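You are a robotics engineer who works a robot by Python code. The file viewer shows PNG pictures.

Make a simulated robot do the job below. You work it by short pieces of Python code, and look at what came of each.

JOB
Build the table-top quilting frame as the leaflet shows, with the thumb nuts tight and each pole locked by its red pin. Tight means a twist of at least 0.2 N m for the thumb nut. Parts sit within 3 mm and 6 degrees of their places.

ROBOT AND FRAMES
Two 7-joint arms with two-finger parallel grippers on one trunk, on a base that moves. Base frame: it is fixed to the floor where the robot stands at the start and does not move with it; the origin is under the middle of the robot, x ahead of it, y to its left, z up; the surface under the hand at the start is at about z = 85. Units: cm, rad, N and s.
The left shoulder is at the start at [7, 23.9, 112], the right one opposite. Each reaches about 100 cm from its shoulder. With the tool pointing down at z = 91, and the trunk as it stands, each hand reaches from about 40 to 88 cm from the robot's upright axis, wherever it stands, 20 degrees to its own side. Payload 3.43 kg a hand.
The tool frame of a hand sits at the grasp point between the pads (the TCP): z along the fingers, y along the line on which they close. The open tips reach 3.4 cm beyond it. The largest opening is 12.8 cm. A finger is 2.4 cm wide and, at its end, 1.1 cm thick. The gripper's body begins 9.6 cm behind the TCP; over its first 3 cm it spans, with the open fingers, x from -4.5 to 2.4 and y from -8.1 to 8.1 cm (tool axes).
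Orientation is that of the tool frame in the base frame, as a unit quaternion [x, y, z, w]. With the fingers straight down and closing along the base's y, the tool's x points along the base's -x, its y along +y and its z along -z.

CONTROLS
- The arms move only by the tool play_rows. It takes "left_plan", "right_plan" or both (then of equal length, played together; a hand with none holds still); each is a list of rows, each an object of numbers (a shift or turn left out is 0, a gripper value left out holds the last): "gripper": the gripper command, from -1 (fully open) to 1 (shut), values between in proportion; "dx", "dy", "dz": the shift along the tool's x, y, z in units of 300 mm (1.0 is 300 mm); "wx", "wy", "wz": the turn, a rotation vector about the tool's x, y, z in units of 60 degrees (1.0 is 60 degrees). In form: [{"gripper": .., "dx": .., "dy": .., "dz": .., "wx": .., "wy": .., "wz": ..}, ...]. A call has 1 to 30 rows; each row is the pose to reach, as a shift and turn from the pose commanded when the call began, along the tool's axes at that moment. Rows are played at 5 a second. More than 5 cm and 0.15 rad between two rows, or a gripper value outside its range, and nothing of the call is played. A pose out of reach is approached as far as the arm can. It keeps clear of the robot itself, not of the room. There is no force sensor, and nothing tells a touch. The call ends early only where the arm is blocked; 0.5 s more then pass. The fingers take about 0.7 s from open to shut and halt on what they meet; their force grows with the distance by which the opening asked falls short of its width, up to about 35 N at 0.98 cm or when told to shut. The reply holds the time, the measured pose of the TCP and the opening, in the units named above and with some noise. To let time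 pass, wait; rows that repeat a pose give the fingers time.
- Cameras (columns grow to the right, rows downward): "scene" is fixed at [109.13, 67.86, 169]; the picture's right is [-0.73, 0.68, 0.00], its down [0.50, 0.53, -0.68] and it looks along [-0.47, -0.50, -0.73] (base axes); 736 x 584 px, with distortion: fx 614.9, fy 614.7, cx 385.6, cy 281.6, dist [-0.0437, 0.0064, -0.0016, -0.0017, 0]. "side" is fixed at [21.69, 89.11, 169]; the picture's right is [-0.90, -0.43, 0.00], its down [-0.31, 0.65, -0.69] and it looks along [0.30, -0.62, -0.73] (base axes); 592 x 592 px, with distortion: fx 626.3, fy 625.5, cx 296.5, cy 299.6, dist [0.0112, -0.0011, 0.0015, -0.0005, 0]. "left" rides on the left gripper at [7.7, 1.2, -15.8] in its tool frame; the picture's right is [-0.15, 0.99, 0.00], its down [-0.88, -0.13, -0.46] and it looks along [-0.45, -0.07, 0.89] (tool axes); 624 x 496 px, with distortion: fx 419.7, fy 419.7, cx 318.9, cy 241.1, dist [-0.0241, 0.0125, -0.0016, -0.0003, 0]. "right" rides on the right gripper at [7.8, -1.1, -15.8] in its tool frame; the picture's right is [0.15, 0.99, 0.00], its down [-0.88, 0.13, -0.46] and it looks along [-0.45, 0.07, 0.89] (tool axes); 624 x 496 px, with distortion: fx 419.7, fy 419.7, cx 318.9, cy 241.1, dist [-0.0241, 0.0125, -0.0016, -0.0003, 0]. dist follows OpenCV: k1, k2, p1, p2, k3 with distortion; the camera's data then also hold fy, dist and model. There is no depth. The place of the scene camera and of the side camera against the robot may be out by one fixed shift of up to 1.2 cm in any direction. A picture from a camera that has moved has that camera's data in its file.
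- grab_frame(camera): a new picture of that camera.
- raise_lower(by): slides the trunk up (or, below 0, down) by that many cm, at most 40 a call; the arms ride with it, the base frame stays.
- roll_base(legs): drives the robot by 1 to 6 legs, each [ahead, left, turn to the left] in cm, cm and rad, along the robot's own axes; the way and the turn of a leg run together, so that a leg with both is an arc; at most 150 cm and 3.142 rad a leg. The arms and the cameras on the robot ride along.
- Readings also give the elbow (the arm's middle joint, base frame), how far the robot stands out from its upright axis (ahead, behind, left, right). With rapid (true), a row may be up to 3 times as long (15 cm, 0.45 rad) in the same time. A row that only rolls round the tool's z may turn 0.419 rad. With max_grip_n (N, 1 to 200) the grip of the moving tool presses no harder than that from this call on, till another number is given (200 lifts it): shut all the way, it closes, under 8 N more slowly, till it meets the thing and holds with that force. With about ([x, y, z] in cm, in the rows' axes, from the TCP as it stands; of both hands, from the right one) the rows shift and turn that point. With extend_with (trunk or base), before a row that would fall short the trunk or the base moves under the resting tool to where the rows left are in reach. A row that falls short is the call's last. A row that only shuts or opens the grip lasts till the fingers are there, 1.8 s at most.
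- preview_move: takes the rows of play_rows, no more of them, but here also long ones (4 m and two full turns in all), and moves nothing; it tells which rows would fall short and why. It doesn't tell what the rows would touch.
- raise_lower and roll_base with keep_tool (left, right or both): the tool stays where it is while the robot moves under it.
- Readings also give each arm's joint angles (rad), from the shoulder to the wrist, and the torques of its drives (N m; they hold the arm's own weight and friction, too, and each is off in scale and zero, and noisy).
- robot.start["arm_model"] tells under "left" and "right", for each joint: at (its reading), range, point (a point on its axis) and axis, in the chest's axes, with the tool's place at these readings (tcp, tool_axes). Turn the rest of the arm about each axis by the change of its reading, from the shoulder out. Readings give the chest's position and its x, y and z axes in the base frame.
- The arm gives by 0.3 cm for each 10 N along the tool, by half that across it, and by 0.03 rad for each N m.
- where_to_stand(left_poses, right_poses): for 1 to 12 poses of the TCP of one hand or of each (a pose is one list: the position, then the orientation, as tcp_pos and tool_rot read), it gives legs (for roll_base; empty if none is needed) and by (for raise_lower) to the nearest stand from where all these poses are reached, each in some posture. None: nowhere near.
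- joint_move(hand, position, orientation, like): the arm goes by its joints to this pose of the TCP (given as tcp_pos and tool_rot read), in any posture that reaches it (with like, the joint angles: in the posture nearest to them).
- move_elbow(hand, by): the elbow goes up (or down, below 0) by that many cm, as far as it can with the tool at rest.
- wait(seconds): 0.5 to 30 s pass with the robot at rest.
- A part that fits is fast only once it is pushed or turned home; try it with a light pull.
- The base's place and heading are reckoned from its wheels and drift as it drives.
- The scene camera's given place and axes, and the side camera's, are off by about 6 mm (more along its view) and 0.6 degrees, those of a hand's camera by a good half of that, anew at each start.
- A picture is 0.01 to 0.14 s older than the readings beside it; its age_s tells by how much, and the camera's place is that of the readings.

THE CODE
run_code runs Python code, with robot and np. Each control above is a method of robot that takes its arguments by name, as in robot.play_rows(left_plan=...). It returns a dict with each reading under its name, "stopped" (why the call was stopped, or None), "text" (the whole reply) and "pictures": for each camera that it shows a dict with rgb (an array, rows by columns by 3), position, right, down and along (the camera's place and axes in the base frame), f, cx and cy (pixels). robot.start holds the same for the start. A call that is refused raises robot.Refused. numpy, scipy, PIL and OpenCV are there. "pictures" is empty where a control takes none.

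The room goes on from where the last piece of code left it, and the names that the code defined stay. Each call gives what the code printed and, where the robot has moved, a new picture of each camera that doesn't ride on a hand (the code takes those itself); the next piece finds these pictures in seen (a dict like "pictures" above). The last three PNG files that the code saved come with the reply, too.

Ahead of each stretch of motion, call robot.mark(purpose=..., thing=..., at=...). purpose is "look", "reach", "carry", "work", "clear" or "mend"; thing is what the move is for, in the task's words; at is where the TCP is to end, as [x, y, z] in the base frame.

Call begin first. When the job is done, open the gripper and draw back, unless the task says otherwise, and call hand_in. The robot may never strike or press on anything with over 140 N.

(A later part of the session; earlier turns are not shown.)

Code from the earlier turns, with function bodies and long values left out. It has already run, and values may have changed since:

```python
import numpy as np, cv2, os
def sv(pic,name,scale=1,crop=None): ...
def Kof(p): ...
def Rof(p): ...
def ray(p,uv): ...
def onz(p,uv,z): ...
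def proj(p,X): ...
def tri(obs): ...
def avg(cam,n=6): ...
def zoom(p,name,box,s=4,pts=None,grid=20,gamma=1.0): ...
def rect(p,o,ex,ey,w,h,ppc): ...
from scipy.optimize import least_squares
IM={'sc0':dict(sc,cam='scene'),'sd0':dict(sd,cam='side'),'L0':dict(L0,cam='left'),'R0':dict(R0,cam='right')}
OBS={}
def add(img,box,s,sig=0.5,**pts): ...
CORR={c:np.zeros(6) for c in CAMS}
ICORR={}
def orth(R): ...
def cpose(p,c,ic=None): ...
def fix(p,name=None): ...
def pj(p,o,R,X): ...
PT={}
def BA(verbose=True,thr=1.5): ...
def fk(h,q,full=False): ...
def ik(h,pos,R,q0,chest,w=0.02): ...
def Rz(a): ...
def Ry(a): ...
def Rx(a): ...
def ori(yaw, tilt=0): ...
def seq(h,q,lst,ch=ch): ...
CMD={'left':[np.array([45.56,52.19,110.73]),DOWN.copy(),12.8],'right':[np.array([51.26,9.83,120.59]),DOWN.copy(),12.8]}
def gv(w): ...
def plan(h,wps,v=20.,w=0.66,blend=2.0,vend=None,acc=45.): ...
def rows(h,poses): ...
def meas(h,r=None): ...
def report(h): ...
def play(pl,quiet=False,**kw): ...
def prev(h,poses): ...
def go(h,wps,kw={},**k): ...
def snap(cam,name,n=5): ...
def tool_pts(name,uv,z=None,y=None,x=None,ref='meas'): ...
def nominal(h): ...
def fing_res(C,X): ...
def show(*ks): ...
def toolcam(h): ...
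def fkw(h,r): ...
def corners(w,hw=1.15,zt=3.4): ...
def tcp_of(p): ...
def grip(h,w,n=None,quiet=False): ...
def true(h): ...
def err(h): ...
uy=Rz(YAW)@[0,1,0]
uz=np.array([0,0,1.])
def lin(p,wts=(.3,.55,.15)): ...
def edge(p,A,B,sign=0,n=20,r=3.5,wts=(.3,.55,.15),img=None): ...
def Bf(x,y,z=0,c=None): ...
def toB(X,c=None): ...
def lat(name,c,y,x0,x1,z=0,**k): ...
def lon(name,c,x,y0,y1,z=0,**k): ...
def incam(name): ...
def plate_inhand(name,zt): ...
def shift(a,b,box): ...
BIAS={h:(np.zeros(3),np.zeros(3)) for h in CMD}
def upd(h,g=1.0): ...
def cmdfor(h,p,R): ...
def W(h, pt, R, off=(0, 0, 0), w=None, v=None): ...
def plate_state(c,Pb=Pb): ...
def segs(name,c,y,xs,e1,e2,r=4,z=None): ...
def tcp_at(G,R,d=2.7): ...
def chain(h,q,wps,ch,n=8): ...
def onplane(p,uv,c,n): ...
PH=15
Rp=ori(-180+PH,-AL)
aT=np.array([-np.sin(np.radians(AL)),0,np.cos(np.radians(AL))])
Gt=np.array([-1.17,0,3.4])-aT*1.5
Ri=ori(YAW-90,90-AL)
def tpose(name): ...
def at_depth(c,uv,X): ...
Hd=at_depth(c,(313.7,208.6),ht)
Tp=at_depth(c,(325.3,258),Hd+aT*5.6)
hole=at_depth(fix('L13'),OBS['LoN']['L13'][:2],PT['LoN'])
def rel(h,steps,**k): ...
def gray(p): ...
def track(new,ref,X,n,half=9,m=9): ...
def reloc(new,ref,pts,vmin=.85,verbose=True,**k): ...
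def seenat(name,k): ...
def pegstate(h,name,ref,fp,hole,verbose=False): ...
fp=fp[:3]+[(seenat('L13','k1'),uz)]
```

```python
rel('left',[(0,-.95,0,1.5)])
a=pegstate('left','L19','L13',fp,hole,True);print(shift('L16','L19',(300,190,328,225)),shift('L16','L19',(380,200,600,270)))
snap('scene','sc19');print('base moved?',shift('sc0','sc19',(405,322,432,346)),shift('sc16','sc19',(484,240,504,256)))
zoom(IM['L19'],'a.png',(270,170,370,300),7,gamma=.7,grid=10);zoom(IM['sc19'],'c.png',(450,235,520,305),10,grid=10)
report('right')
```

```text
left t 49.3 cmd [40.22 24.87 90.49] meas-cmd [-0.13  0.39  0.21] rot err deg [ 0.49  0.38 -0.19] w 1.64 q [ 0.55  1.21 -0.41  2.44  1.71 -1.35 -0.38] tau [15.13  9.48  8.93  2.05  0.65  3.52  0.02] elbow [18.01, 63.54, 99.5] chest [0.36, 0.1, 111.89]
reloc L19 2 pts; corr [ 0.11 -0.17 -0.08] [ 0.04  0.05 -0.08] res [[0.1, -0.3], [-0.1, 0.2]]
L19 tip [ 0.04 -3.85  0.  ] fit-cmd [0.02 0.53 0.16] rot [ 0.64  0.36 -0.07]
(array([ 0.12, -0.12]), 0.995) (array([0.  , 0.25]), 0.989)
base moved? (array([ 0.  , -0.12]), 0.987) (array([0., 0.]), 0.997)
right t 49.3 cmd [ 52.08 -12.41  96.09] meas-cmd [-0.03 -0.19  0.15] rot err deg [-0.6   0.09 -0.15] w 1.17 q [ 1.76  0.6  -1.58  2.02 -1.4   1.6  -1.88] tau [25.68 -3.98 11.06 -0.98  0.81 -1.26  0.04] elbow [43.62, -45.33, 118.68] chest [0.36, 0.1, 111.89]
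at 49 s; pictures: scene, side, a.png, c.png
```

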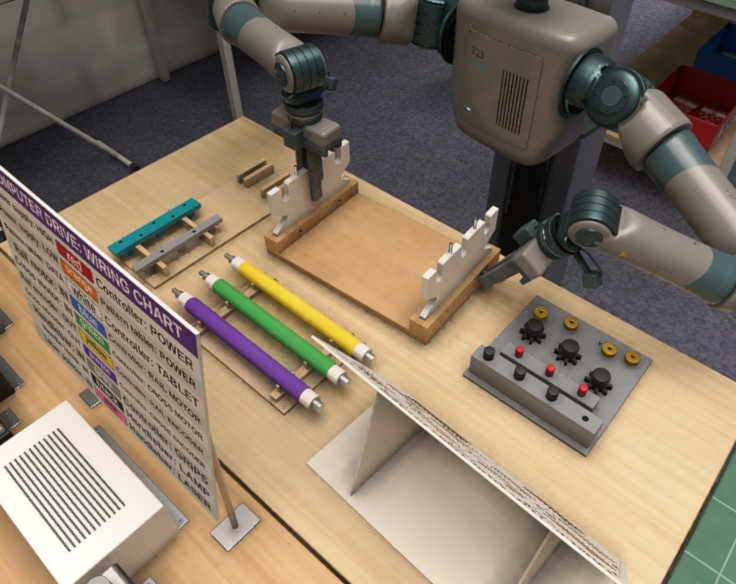

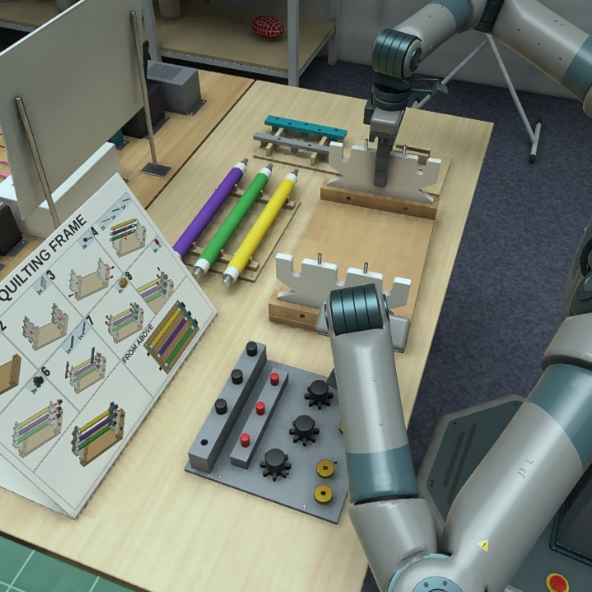

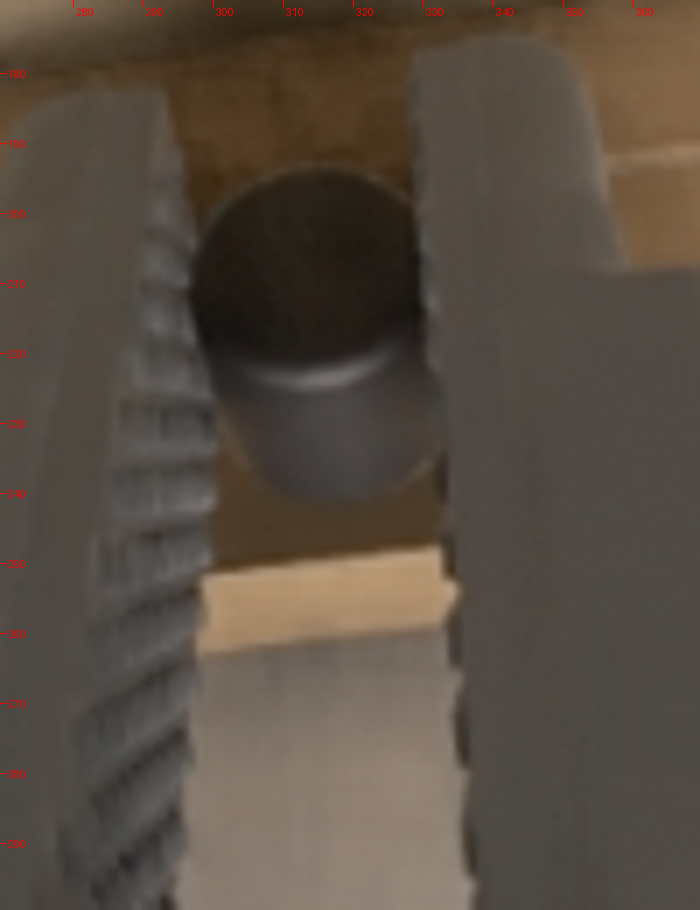

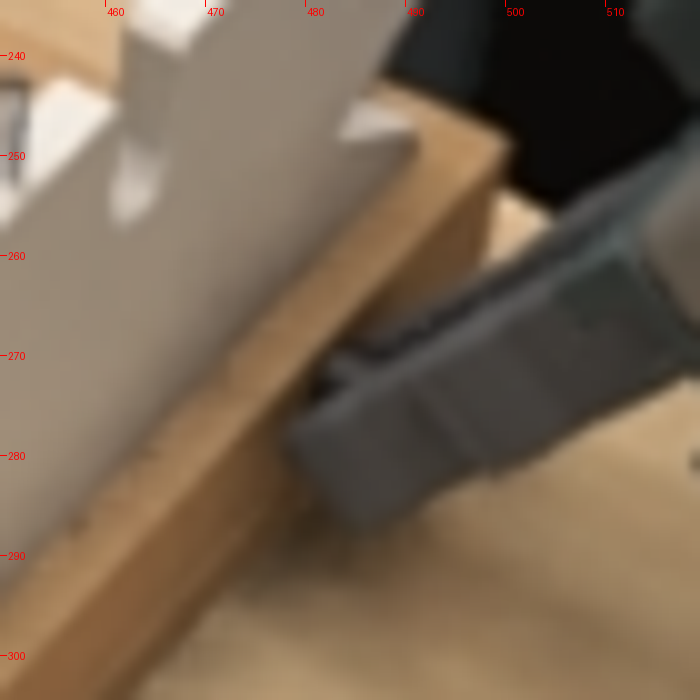

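```python
rel('left',[(0,.8,0,1.5)])
a=pegstate('left','L20','L13',fp,hole,True);print(shift('L16','L20',(300,190,328,225)),shift('L16','L20',(380,200,600,270)))
```

```text
left t 50.3 cmd [40.09 25.66 90.49] meas-cmd [-0.14 -0.26  0.11] rot err deg [-0.1   0.07 -0.19] w 1.64 q [ 0.51  1.23 -0.39  2.43  1.72 -1.32 -0.41] tau [12.82 15.98  8.05 -0.04 -0.11  0.72  0.03] elbow [17.37, 63.93, 99.97] chest [0.45, 0.13, 111.81]
reloc L20 2 pts; corr [ 0.06 -0.09 -0.08] [ 0.02  0.03 -0.06] res [[0.1, -0.2], [-0.1, 0.1]]
L20 tip [ 0.03 -3.69  0.04] fit-cmd [ 0.01 -0.08  0.11] rot [-0.06  0.09 -0.15]
(array([0., 0.]), 0.996) (array([0.25, 1.38]), 0.989)
at 50 s; pictures: scene, side
```

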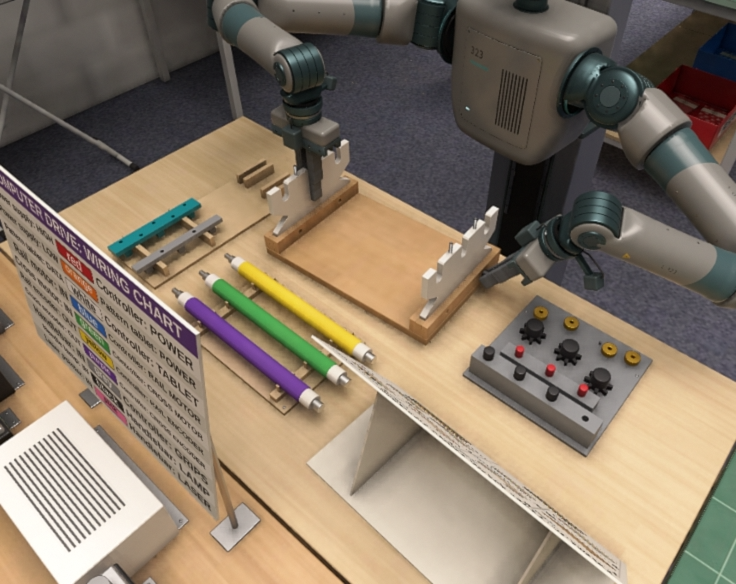

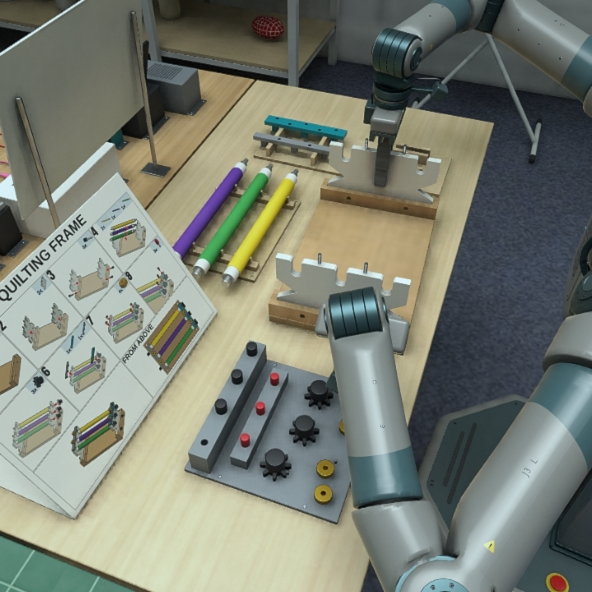

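```python
rel('left',[(0,-1.2,0,1.8)])
a=pegstate('left','L21','L13',fp,hole,True);print(shift('L16','L21',(300,190,328,225)),shift('L16','L21',(380,200,600,270)))
snap('scene','sc21');print('base moved?',shift('sc0','sc21',(405,322,432,346)),shift('sc16','sc21',(484,240,504,256)))
zoom(IM['L21'],'a.png',(270,170,370,300),7,gamma=.7,grid=10)
report('right')
```

```text
left t 51.7 cmd [40.29 24.47 90.49] meas-cmd [-0.27  0.55  0.14] rot err deg [ 0.88  0.33 -0.16] w 1.64 q [ 0.56  1.2  -0.41  2.44  1.71 -1.37 -0.36] tau [15.29  6.57  8.49  2.42  0.89  5.17 -0.18] elbow [18.67, 63.32, 99.21] chest [0.37, 0.29, 111.94]
reloc L21 1 pts; corr [ 0.16 -0.19 -0.12] [ 0.02  0.03 -0.01] res [[0.1, -0.1]]
L21 tip [ 0.16 -4.03 -0.13] fit-cmd [0.13 0.74 0.08] rot [ 0.98  0.41 -0.11]
(array([ 0.  , -0.12]), 0.995) (array([-0.25, -0.12]), 0.988)
base moved? (array([-0.88, -0.62]), 0.98) (array([-0.88, -0.5 ]), 0.994)
right t 51.7 cmd [ 52.08 -12.41  96.09] meas-cmd [ 0.09 -0.37  0.16] rot err deg [-0.94 -0.06 -0.15] w 1.17 q [ 1.76  0.6  -1.58  2.03 -1.4   1.6  -1.88] tau [23.84 -5.59 11.18 -0.04  1.53 -1.62  0.  ] elbow [43.49, -45.83, 118.88] chest [0.37, 0.29, 111.94]
at 52 s; pictures: scene, side, a.png
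```

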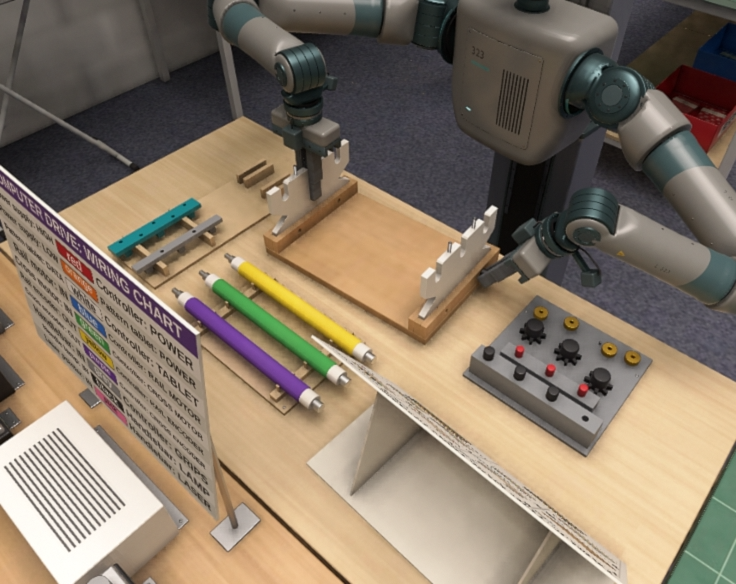

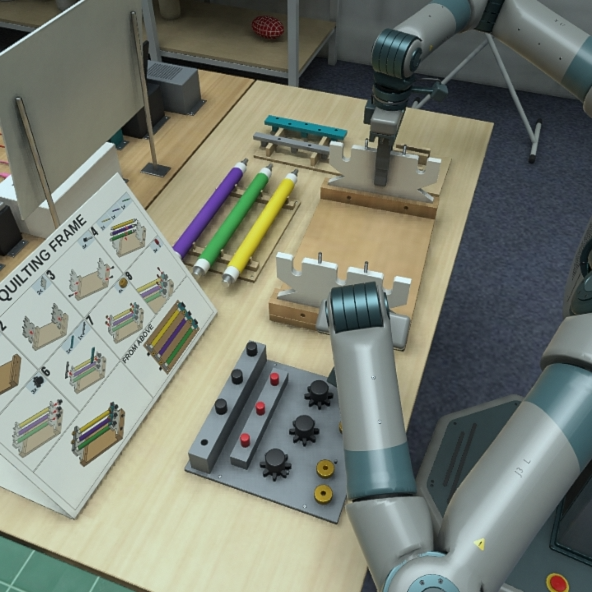

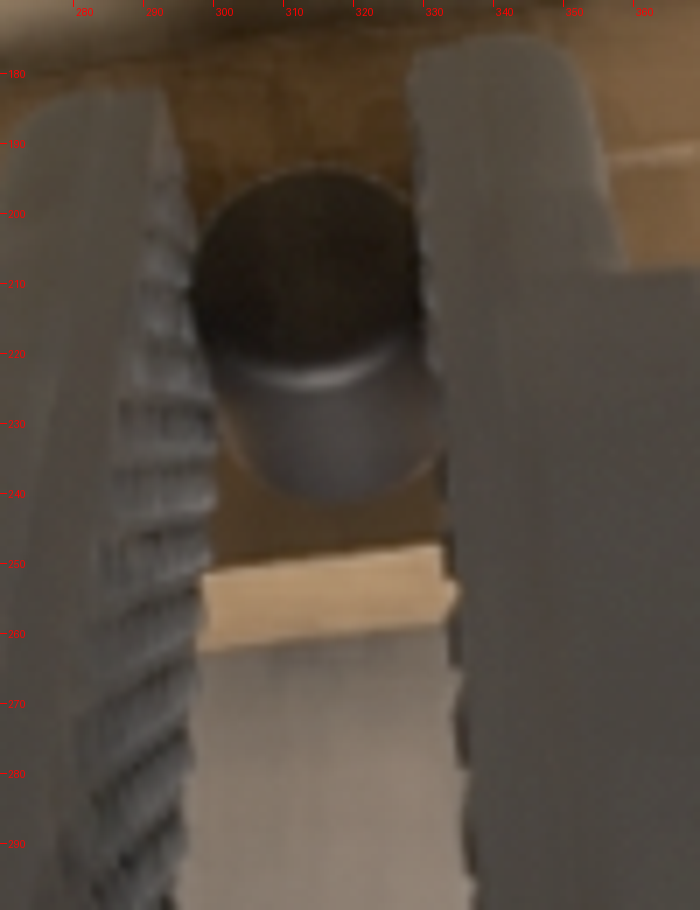

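```python
robot.mark(purpose='clear',thing='black peg',at=[39.6,28.5,97])
p0=CMD['left'][0];R_=CMD['left'][1]
pl=[(p0+.35*uy,R_,0),(p0+.66*uy,R_,0),(p0+.66*uy,R_,0)]
play({'left':pl},quiet=True);grip('left',3.2,quiet=True)
snap('left','L22',3)
robot.mark(purpose='look',thing='leaflet',at=[61,48.5,105])
Rl=ori(-180+5,-67);pc=np.array([50,47,118.5])-Rl@[7.7,1.2,-15.8];print(pc)
p0=CMD['left'][0]
pl=plan('left',[(p0+2.5*uy+[0,0,5],None,3.2),((48,41,103),ori(-130,-15)),(pc,Rl)],blend=2)
prev('left',pl);play({'left':pl})
snap('left','L23',8);sv(IM['L23'],'a.png',2.4,(0,0,624,340))
snap('side','sd23');zoom(IM['sd23'],'b.png',(260,280,420,360),7)
```

```text
[ 61.39  49.2  105.24]
22 rows; every row is in reach
left t 58.2 cmd [ 61.39  49.2  105.24] meas-cmd [-0.11 -0.34  0.12] rot err deg [ 0.11 -0.06  0.02] w 3.21 q [ 1.4   1.54 -1.3   2.25  0.64 -0.92 -2.02] tau [11.12  3.41  9.1   0.2  -0.86  0.5   0.01] elbow [11.7, 66.48, 111.92] chest [0.41, 0.09, 111.74]
at 58 s; pictures: scene, side, a.png, b.png
```

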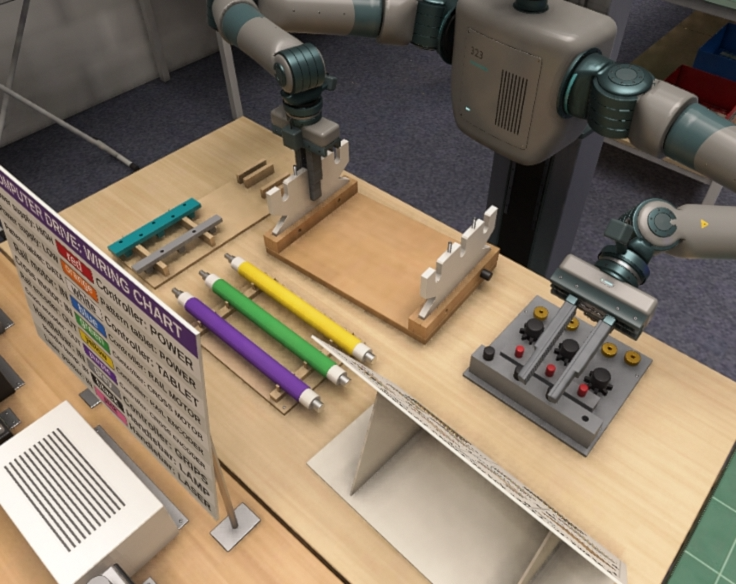

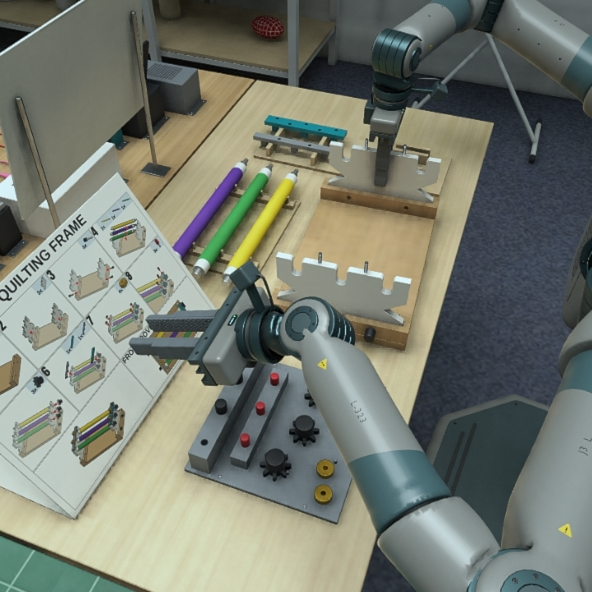

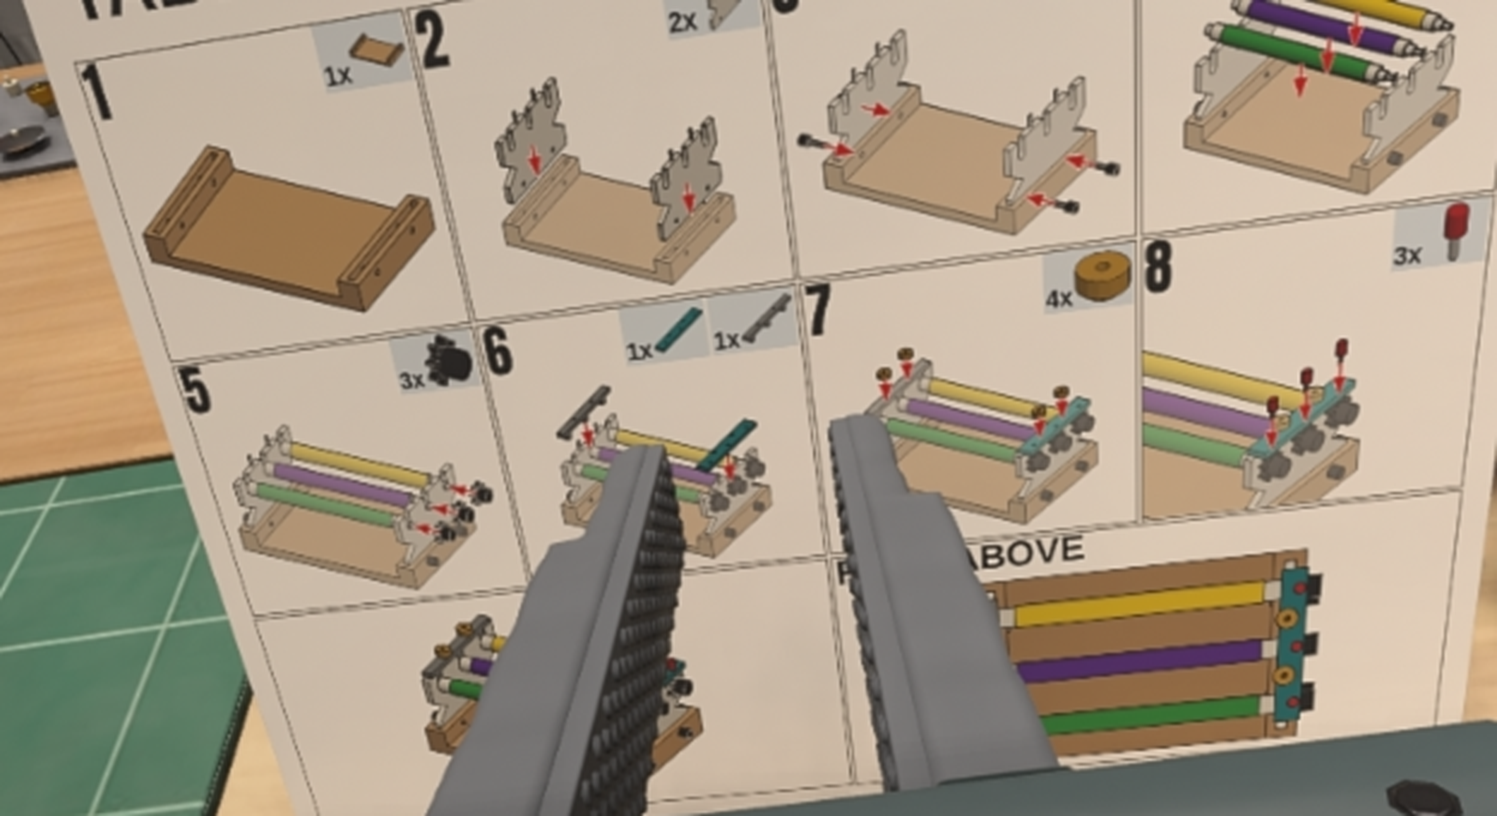

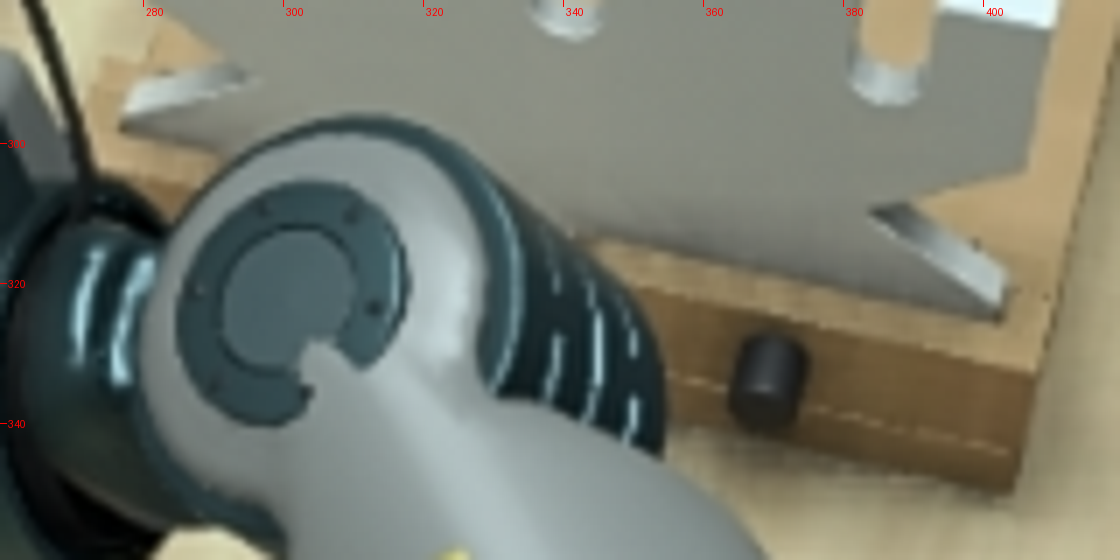

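```python
t=tpose('L11');b=t[0]-IM['L11']['cmd'][0];print(b)
BIAS['left']=(b*.7+.3*np.array([.05,-.12,.1]),np.zeros(3))
g3=PT['p3'].copy();g3[2]=PT['p4'][2];print(g3)
robot.mark(purpose='reach',thing='black peg',at=list(map(float,g3-Rp@Gt)))
go('left',[W('left',g3+[-.3,0,3.5],Rp,Gt),W('left',g3,Rp,Gt,v=6)],blend=1)
snap('left','L24')
tray=[(PT[k],uz) for k in('p1','p2','p3','bkFp','bkNp','scFp','rbFp','r2','r3')]
reloc('L24','L10',tray,vmin=.8);t=tpose('L24');ht=(g3-t[0])@t[1];print('head top in tool',ht,'fit-cmd',t[0]-CMD['left'][0])
zoom(IM['L24'],'a.png',(230,140,410,300),5,pts=proj(fix('L24'),g3))
```

```text
[ 0.04 -0.13  0.15]
[54.51 47.61 91.74]
left t 60.3 cmd [52.42 47.19 93.02] meas-cmd [-0.14 -0.06  0.08] rot err deg [-0.09 -0.05  0.11] w 3.21 q [ 1.22  1.57 -1.41  2.48  0.46 -1.19 -1.7 ] tau [ 9.2   5.61  6.9   0.76 -0.93  0.07 -0.02] elbow [10.29, 66.75, 110.99] chest [0.39, 0.08, 111.74]
reloc L24 5 pts; corr [-0.04  0.1   0.06] [-0.05 -0.02 -0.14] res [[-1.9, -0.5], [0.5, -0.0], [0.1, -0.2], [-1.6, 1.7], [0.3, 0.4]]
head top in tool [0.13 0.09 2.67] fit-cmd [-0.13 -0.09  0.14]
at 60 s; pictures: scene, side, a.png
```

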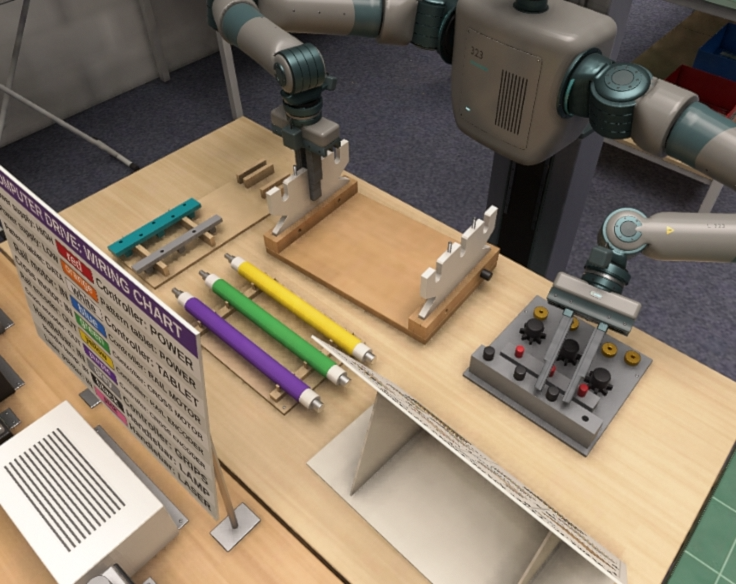

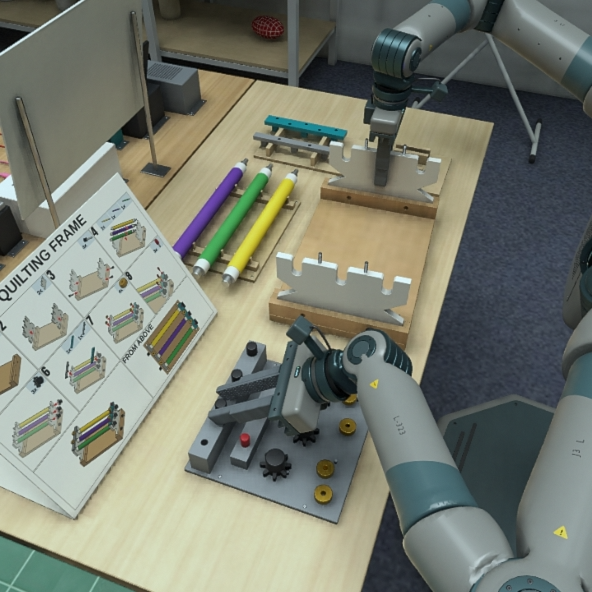

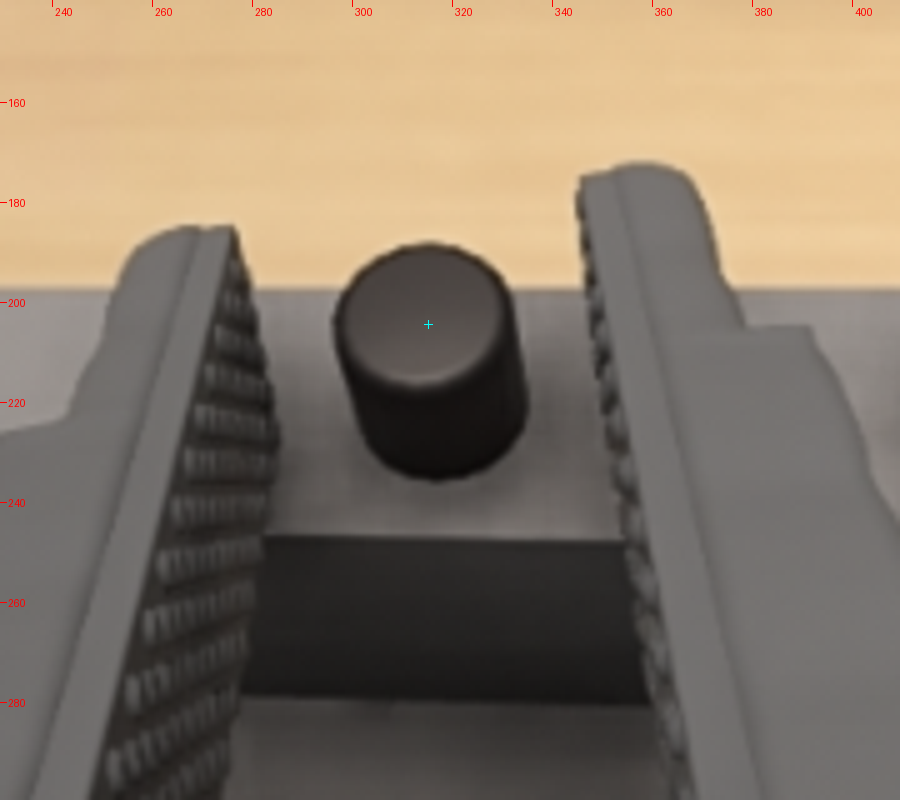

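```python
p0,R_,_=CMD['left'];hd=Rz(PH)@[1,0,0]
play({'left':[(p0+.18*hd,R_,2.6),(p0+.18*hd,R_,0)]})
snap('left','L25',3);print(shift('L12','L25',(300,190,328,225)))
robot.mark(purpose='carry',thing='black peg',at=[52.1,27.0,90.5])
t=tpose('L13');BIAS['left']=(np.array([.02,0,.08]),np.zeros(3))
hF=seenat('L13','LoF')-.2*uy
p0=CMD['left'][0]
pl=plan('left',[(p0+[0,0,7.5],None,0,10),W('left',hF+1.3*uy+[0,0,7],Ri,Tp),W('left',hF+1.3*uy,Ri,Tp,v=10)],blend=1.2)
prev('left',pl);play({'left':pl});err('left')
snap('left','L26');sv(IM['L26'],'a.png',1.5)
zoom(IM['L26'],'b.png',(285,185,355,295),9,gamma=.7,grid=10,pts=np.r_[proj(fix('L26'),[hF]),proj(toolcam('left'),[Hd,Tp])])
```

```text
left t 61.1 cmd [52.6  47.24 93.02] meas-cmd [-0.27 -0.26  0.  ] rot err deg [-0.08 -0.05 -0.14] w 1.63 q [ 1.22  1.56 -1.41  2.48  0.46 -1.19 -1.7 ] tau [ 9.8   6.72  8.03 -0.35 -0.85 -0.15 -0.05] elbow [10.53, 66.7, 110.99] chest [0.38, 0.07, 111.74]
(array([-0.38, -5.  ]), 0.998)
25 rows; every row is in reach
left t 66.6 cmd [51.09 32.29 90.56] meas-cmd [-0.1  -0.22  0.24] rot err deg [-0.11  0.17  0.12] w 1.63 q [ 1.15  1.3  -1.13  2.03  1.9  -1.19 -0.78] tau [16.34  7.52  9.65  0.96  0.32  0.55 -0.17] elbow [20.34, 64.46, 108.11] chest [0.44, 0.03, 112.38]
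left true-cmd [-0.04 -0.03  0.11] [-0.08  0.28  0.3 ]
at 67 s; pictures: scene, side, a.png, b.png
```

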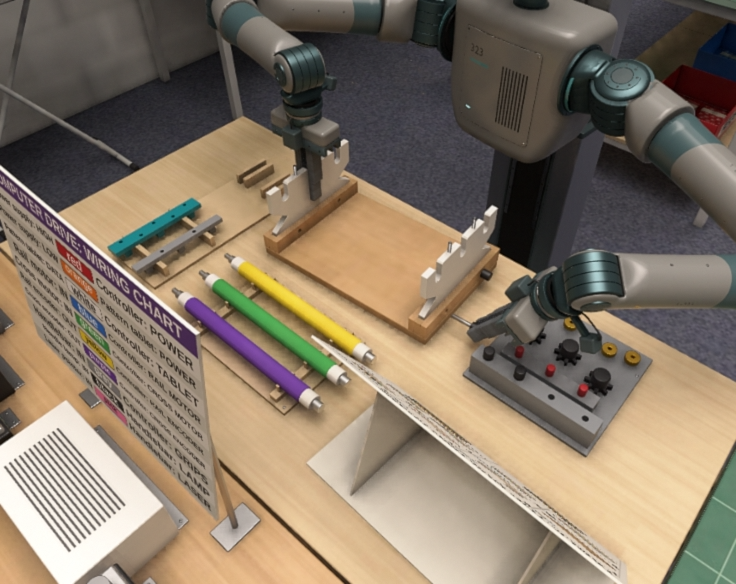

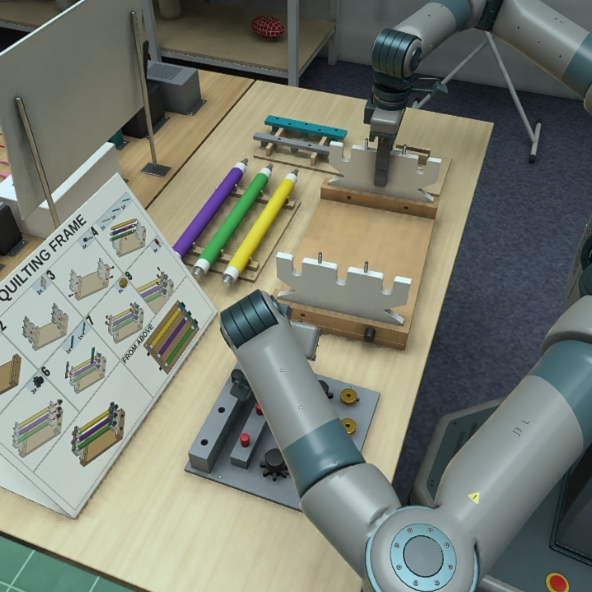

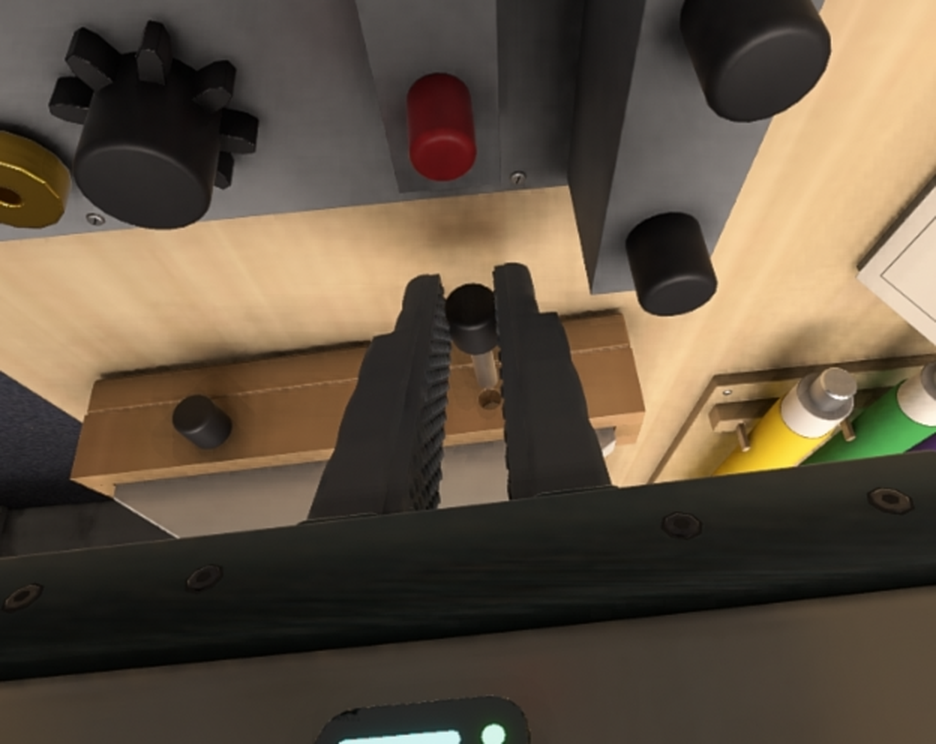

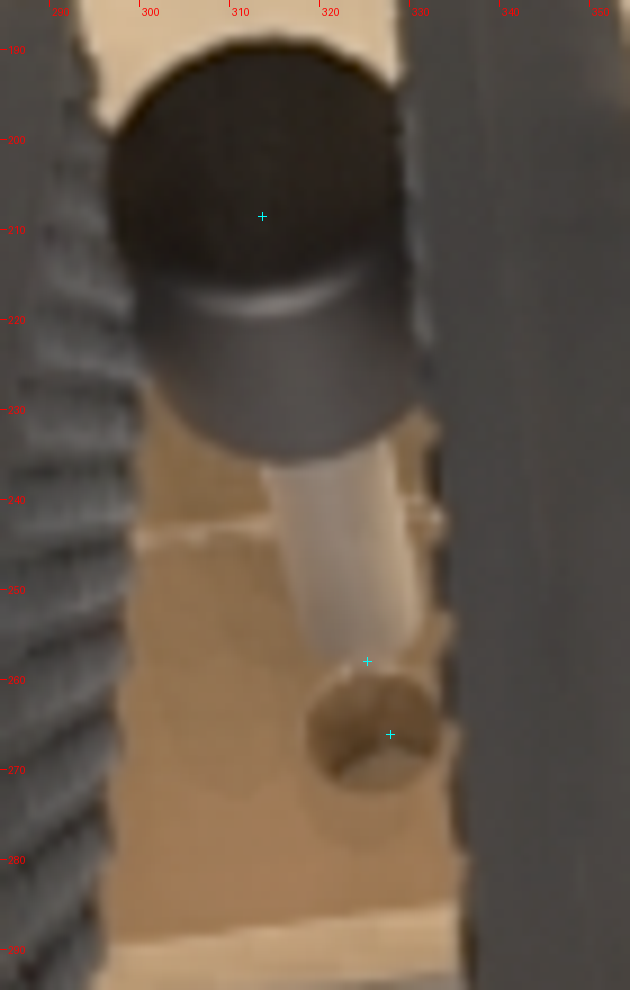

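```python
add('L26',(0,0),1.5,scNm=(95,218),scFm=(517,178),r1=(442,157),p1=(677,287),k1=(143,185),sig=.9)
OBS.setdefault('LoF2',{})
pts=['scNm','scFm','r1','p1','k1']
def pnp(name,pts,sig=.6):
    p=IM[name];Xs=np.array([x for x,_ in pts]);U=np.array([u for _,u in pts],float)
    def f(x):
        o,R=cpose(p,CORR[p['cam']],x);r=(pj(p,o,R,Xs)-U)/sig;return np.r_[x/np.array([.08]*3+[.001]*3),(r/(1+(r/2)**2)**.25).ravel()]
    x=least_squares(f,np.zeros(6),x_scale=[.1]*3+[.001]*3).x;ICORR[name]=x;print('pnp',name,x[:3],np.degrees(x[3:]),np.round(proj(fix(name),Xs)-U,1).tolist())
pnp('L26',[(PT[k],OBS[k]['L26'][:2]) for k in pts],.8)
c=toolcam('left');nT=np.array([aT[2],0,-aT[0]])
Hd0,Tp0=Hd.copy(),Tp.copy()
Hd=onplane(c,(313.3,203.6),Hd0,aT);Tp=onplane(c,(324.3,253.3),Tp0,aT);print(Hd,Tp,(Tp-Hd)/np.linalg.norm(Tp-Hd))
hole=onplane(fix('L26'),(325.9,265.8),hF,uy);print('hole vs old',toB(hole,hF))
t=tpose('L26');a=toB(t[0]+t[1]@Tp,hole);print('tip',a,'head',toB(t[0]+t[1]@Hd,hole))
fp=[(onplane(fix('L26'),uv,hole+d*uy,uy),uy) for uv,d in(((137.5,287),1.8),((49,319),0),((429,274),0),((415,208),0),((64,254),0))]+[(PT['p1'],uz),(PT['scFm'],uz),(PT['bkFm'],uz)]
rel('left',[(-a[0],-.5,-a[2]),(-a[0],.3-a[1],-a[2])])
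a=pegstate('left','L27','L26',fp,hole,True)
zoom(IM['L27'],'a.png',(285,185,355,295),9,gamma=.7,grid=10,pts=np.r_[proj(fix('L27'),[hole]),proj(toolcam('left'),[Hd,Tp])])
```

```text
pnp L26 [ 0.15  0.04 -0.12] [0.01 0.01 0.01] [[-0.7, -0.0], [0.9, -1.4], [1.6, -0.5], [-0.3, 4.7], [-0.2, 0.5]]
[ 0.16 -0.01  2.73] [-4.38 -0.06  5.98] [-0.81 -0.01  0.58]
hole vs old [0.03 0.   0.02]
tip [ 0.05  1.35 -0.21] head [ 0.08  6.94 -0.15]
left t 67.4 cmd [51.2  31.24 90.77] meas-cmd [-0.24 -0.29  0.2 ] rot err deg [0.07 0.16 0.04] w 1.63 q [ 1.16  1.29 -1.13  2.04  1.89 -1.19 -0.74] tau [16.82  6.52 10.52  0.58  0.35  0.4  -0.01] elbow [21.29, 64.11, 107.66] chest [0.45, 0.02, 112.37]
reloc L27 8 pts; corr [ 0.17 -0.15 -0.18] [ 0.01  0.07 -0.05] res [[0.1, 0.0], [-0.2, 0.1], [0.6, -0.0], [0.3, -0.3], [-0.0, 0.2], [-0.2, -0.1], [0.3, -0.5], [-0.9, 5.1]]
L27 tip [-0.07  0.22 -0.03] fit-cmd [ 0.04 -0.04  0.19] rot [0.05 0.2  0.26]
at 67 s; pictures: scene, side, a.png
```

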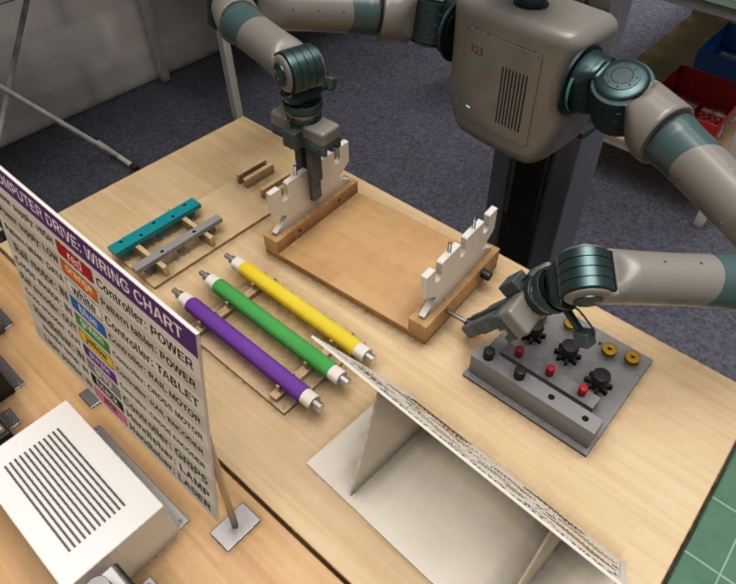

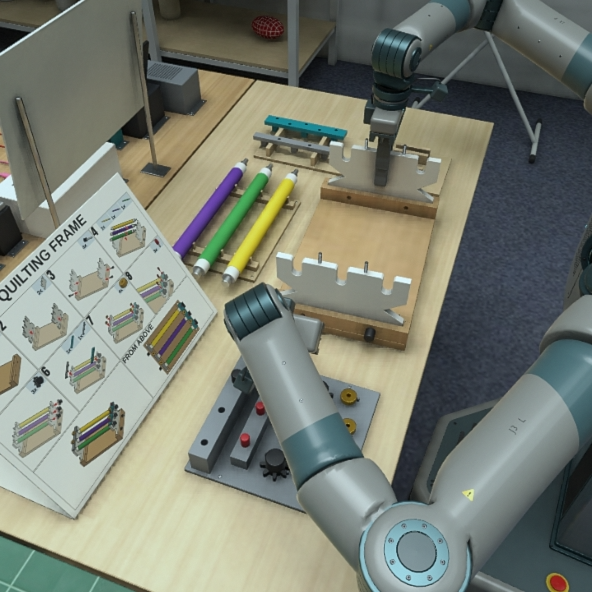

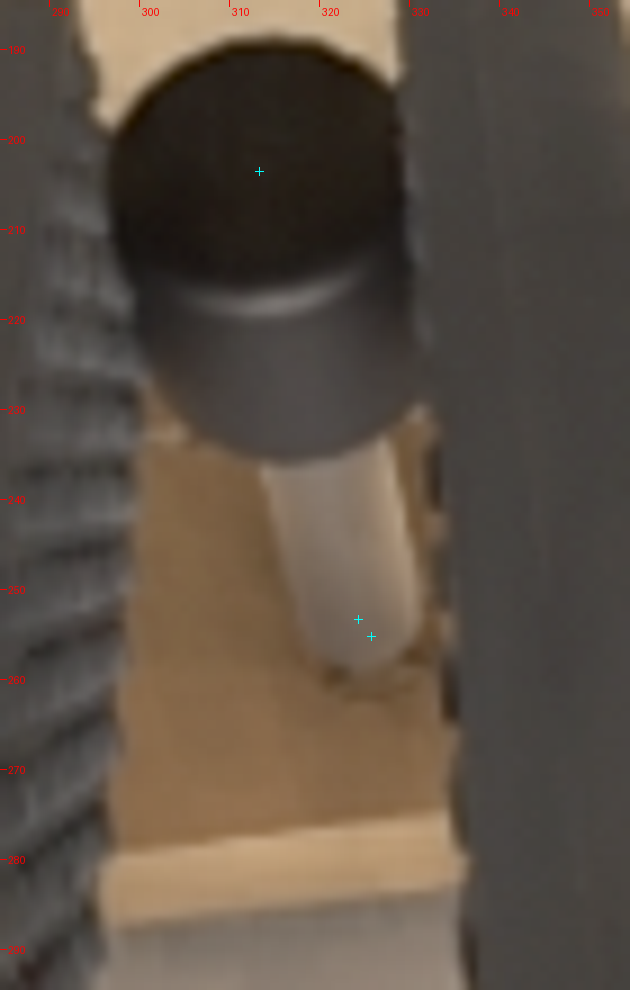

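```python
OBS['p1'].pop('L26');fp=fp[:5]
def pushpeg(h,ref,fp,hole,a,sg):
    """sg: +1 if the peg lies on the +y side of its hole"""
    y=a[1]*sg
    rel(h,[(-a[0],-sg*max(y-.05,.1),-a[2],2),(-a[0],-sg*(y+.7),-a[2],2.5)])
    a=pegstate(h,'tmp',ref,fp,hole)
    if a[1]*sg>-.5: print('blocked?');return a
    y=a[1]*sg
    rel(h,[(0,-sg*(y+1.9),0,2.5)]);a=pegstate(h,'tmp',ref,fp,hole)
    if a[1]*sg>-1.65: print('blocked?');return a
    y=a[1]*sg
    rel(h,[(0,-sg*(y+3.4),0,3),(0,-sg*(y+4.02),0,1.5)]);return pegstate(h,'tmp',ref,fp,hole)
robot.mark(purpose='work',thing='black peg',at=[51.9,27.1,90.8])
a=pushpeg('left','L26',fp,hole,a,1)
zoom(IM['tmp'],'a.png',(270,170,370,300),7,gamma=.7,grid=10)
snap('scene','sc28');zoom(IM['sc28'],'c.png',(400,250,510,350),8,grid=10)
```

```text
left t 68.4 cmd [51.42 30.35 90.8 ] meas-cmd [-0.2  -0.23  0.26] rot err deg [0.22 0.22 0.2 ] w 1.63 q [ 1.17  1.27 -1.13  2.05  1.87 -1.19 -0.71] tau [19.82  5.78 10.71  0.45  0.69  0.85  0.01] elbow [21.73, 63.88, 107.66] chest [0.46, 0.04, 112.37]
tmp tip [-0.02 -0.59 -0.02] fit-cmd [0.04 0.06 0.21] rot [0.34 0.35 0.15]
left t 69.4 cmd [51.63 29.05 90.8 ] meas-cmd [-0.16 -0.2   0.09] rot err deg [0.06 0.03 0.17] w 1.63 q [ 1.17  1.24 -1.13  2.06  1.85 -1.19 -0.68] tau [17.95  6.83  9.93  1.21  0.53  0.76  0.  ] elbow [22.87, 63.62, 107.33] chest [0.46, 0.03, 112.37]
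tmp tip [ 0.03 -1.89 -0.01] fit-cmd [0.08 0.09 0.17] rot [0.03 0.09 0.2 ]
left t 70.7 cmd [51.98 26.94 90.8 ] meas-cmd [-0.15  0.09  0.17] rot err deg [0.22 0.17 0.04] w 1.63 q [ 1.18  1.2  -1.13  2.08  1.82 -1.19 -0.62] tau [20.55  3.96 11.03  0.71  0.79  1.58  0.04] elbow [24.28, 62.61, 106.77] chest [0.47, 0.05, 112.37]
tmp tip [ 0.03 -3.85 -0.01] fit-cmd [0.08 0.25 0.21] rot [0.28 0.14 0.14]
at 71 s; pictures: scene, side, a.png, c.png
```

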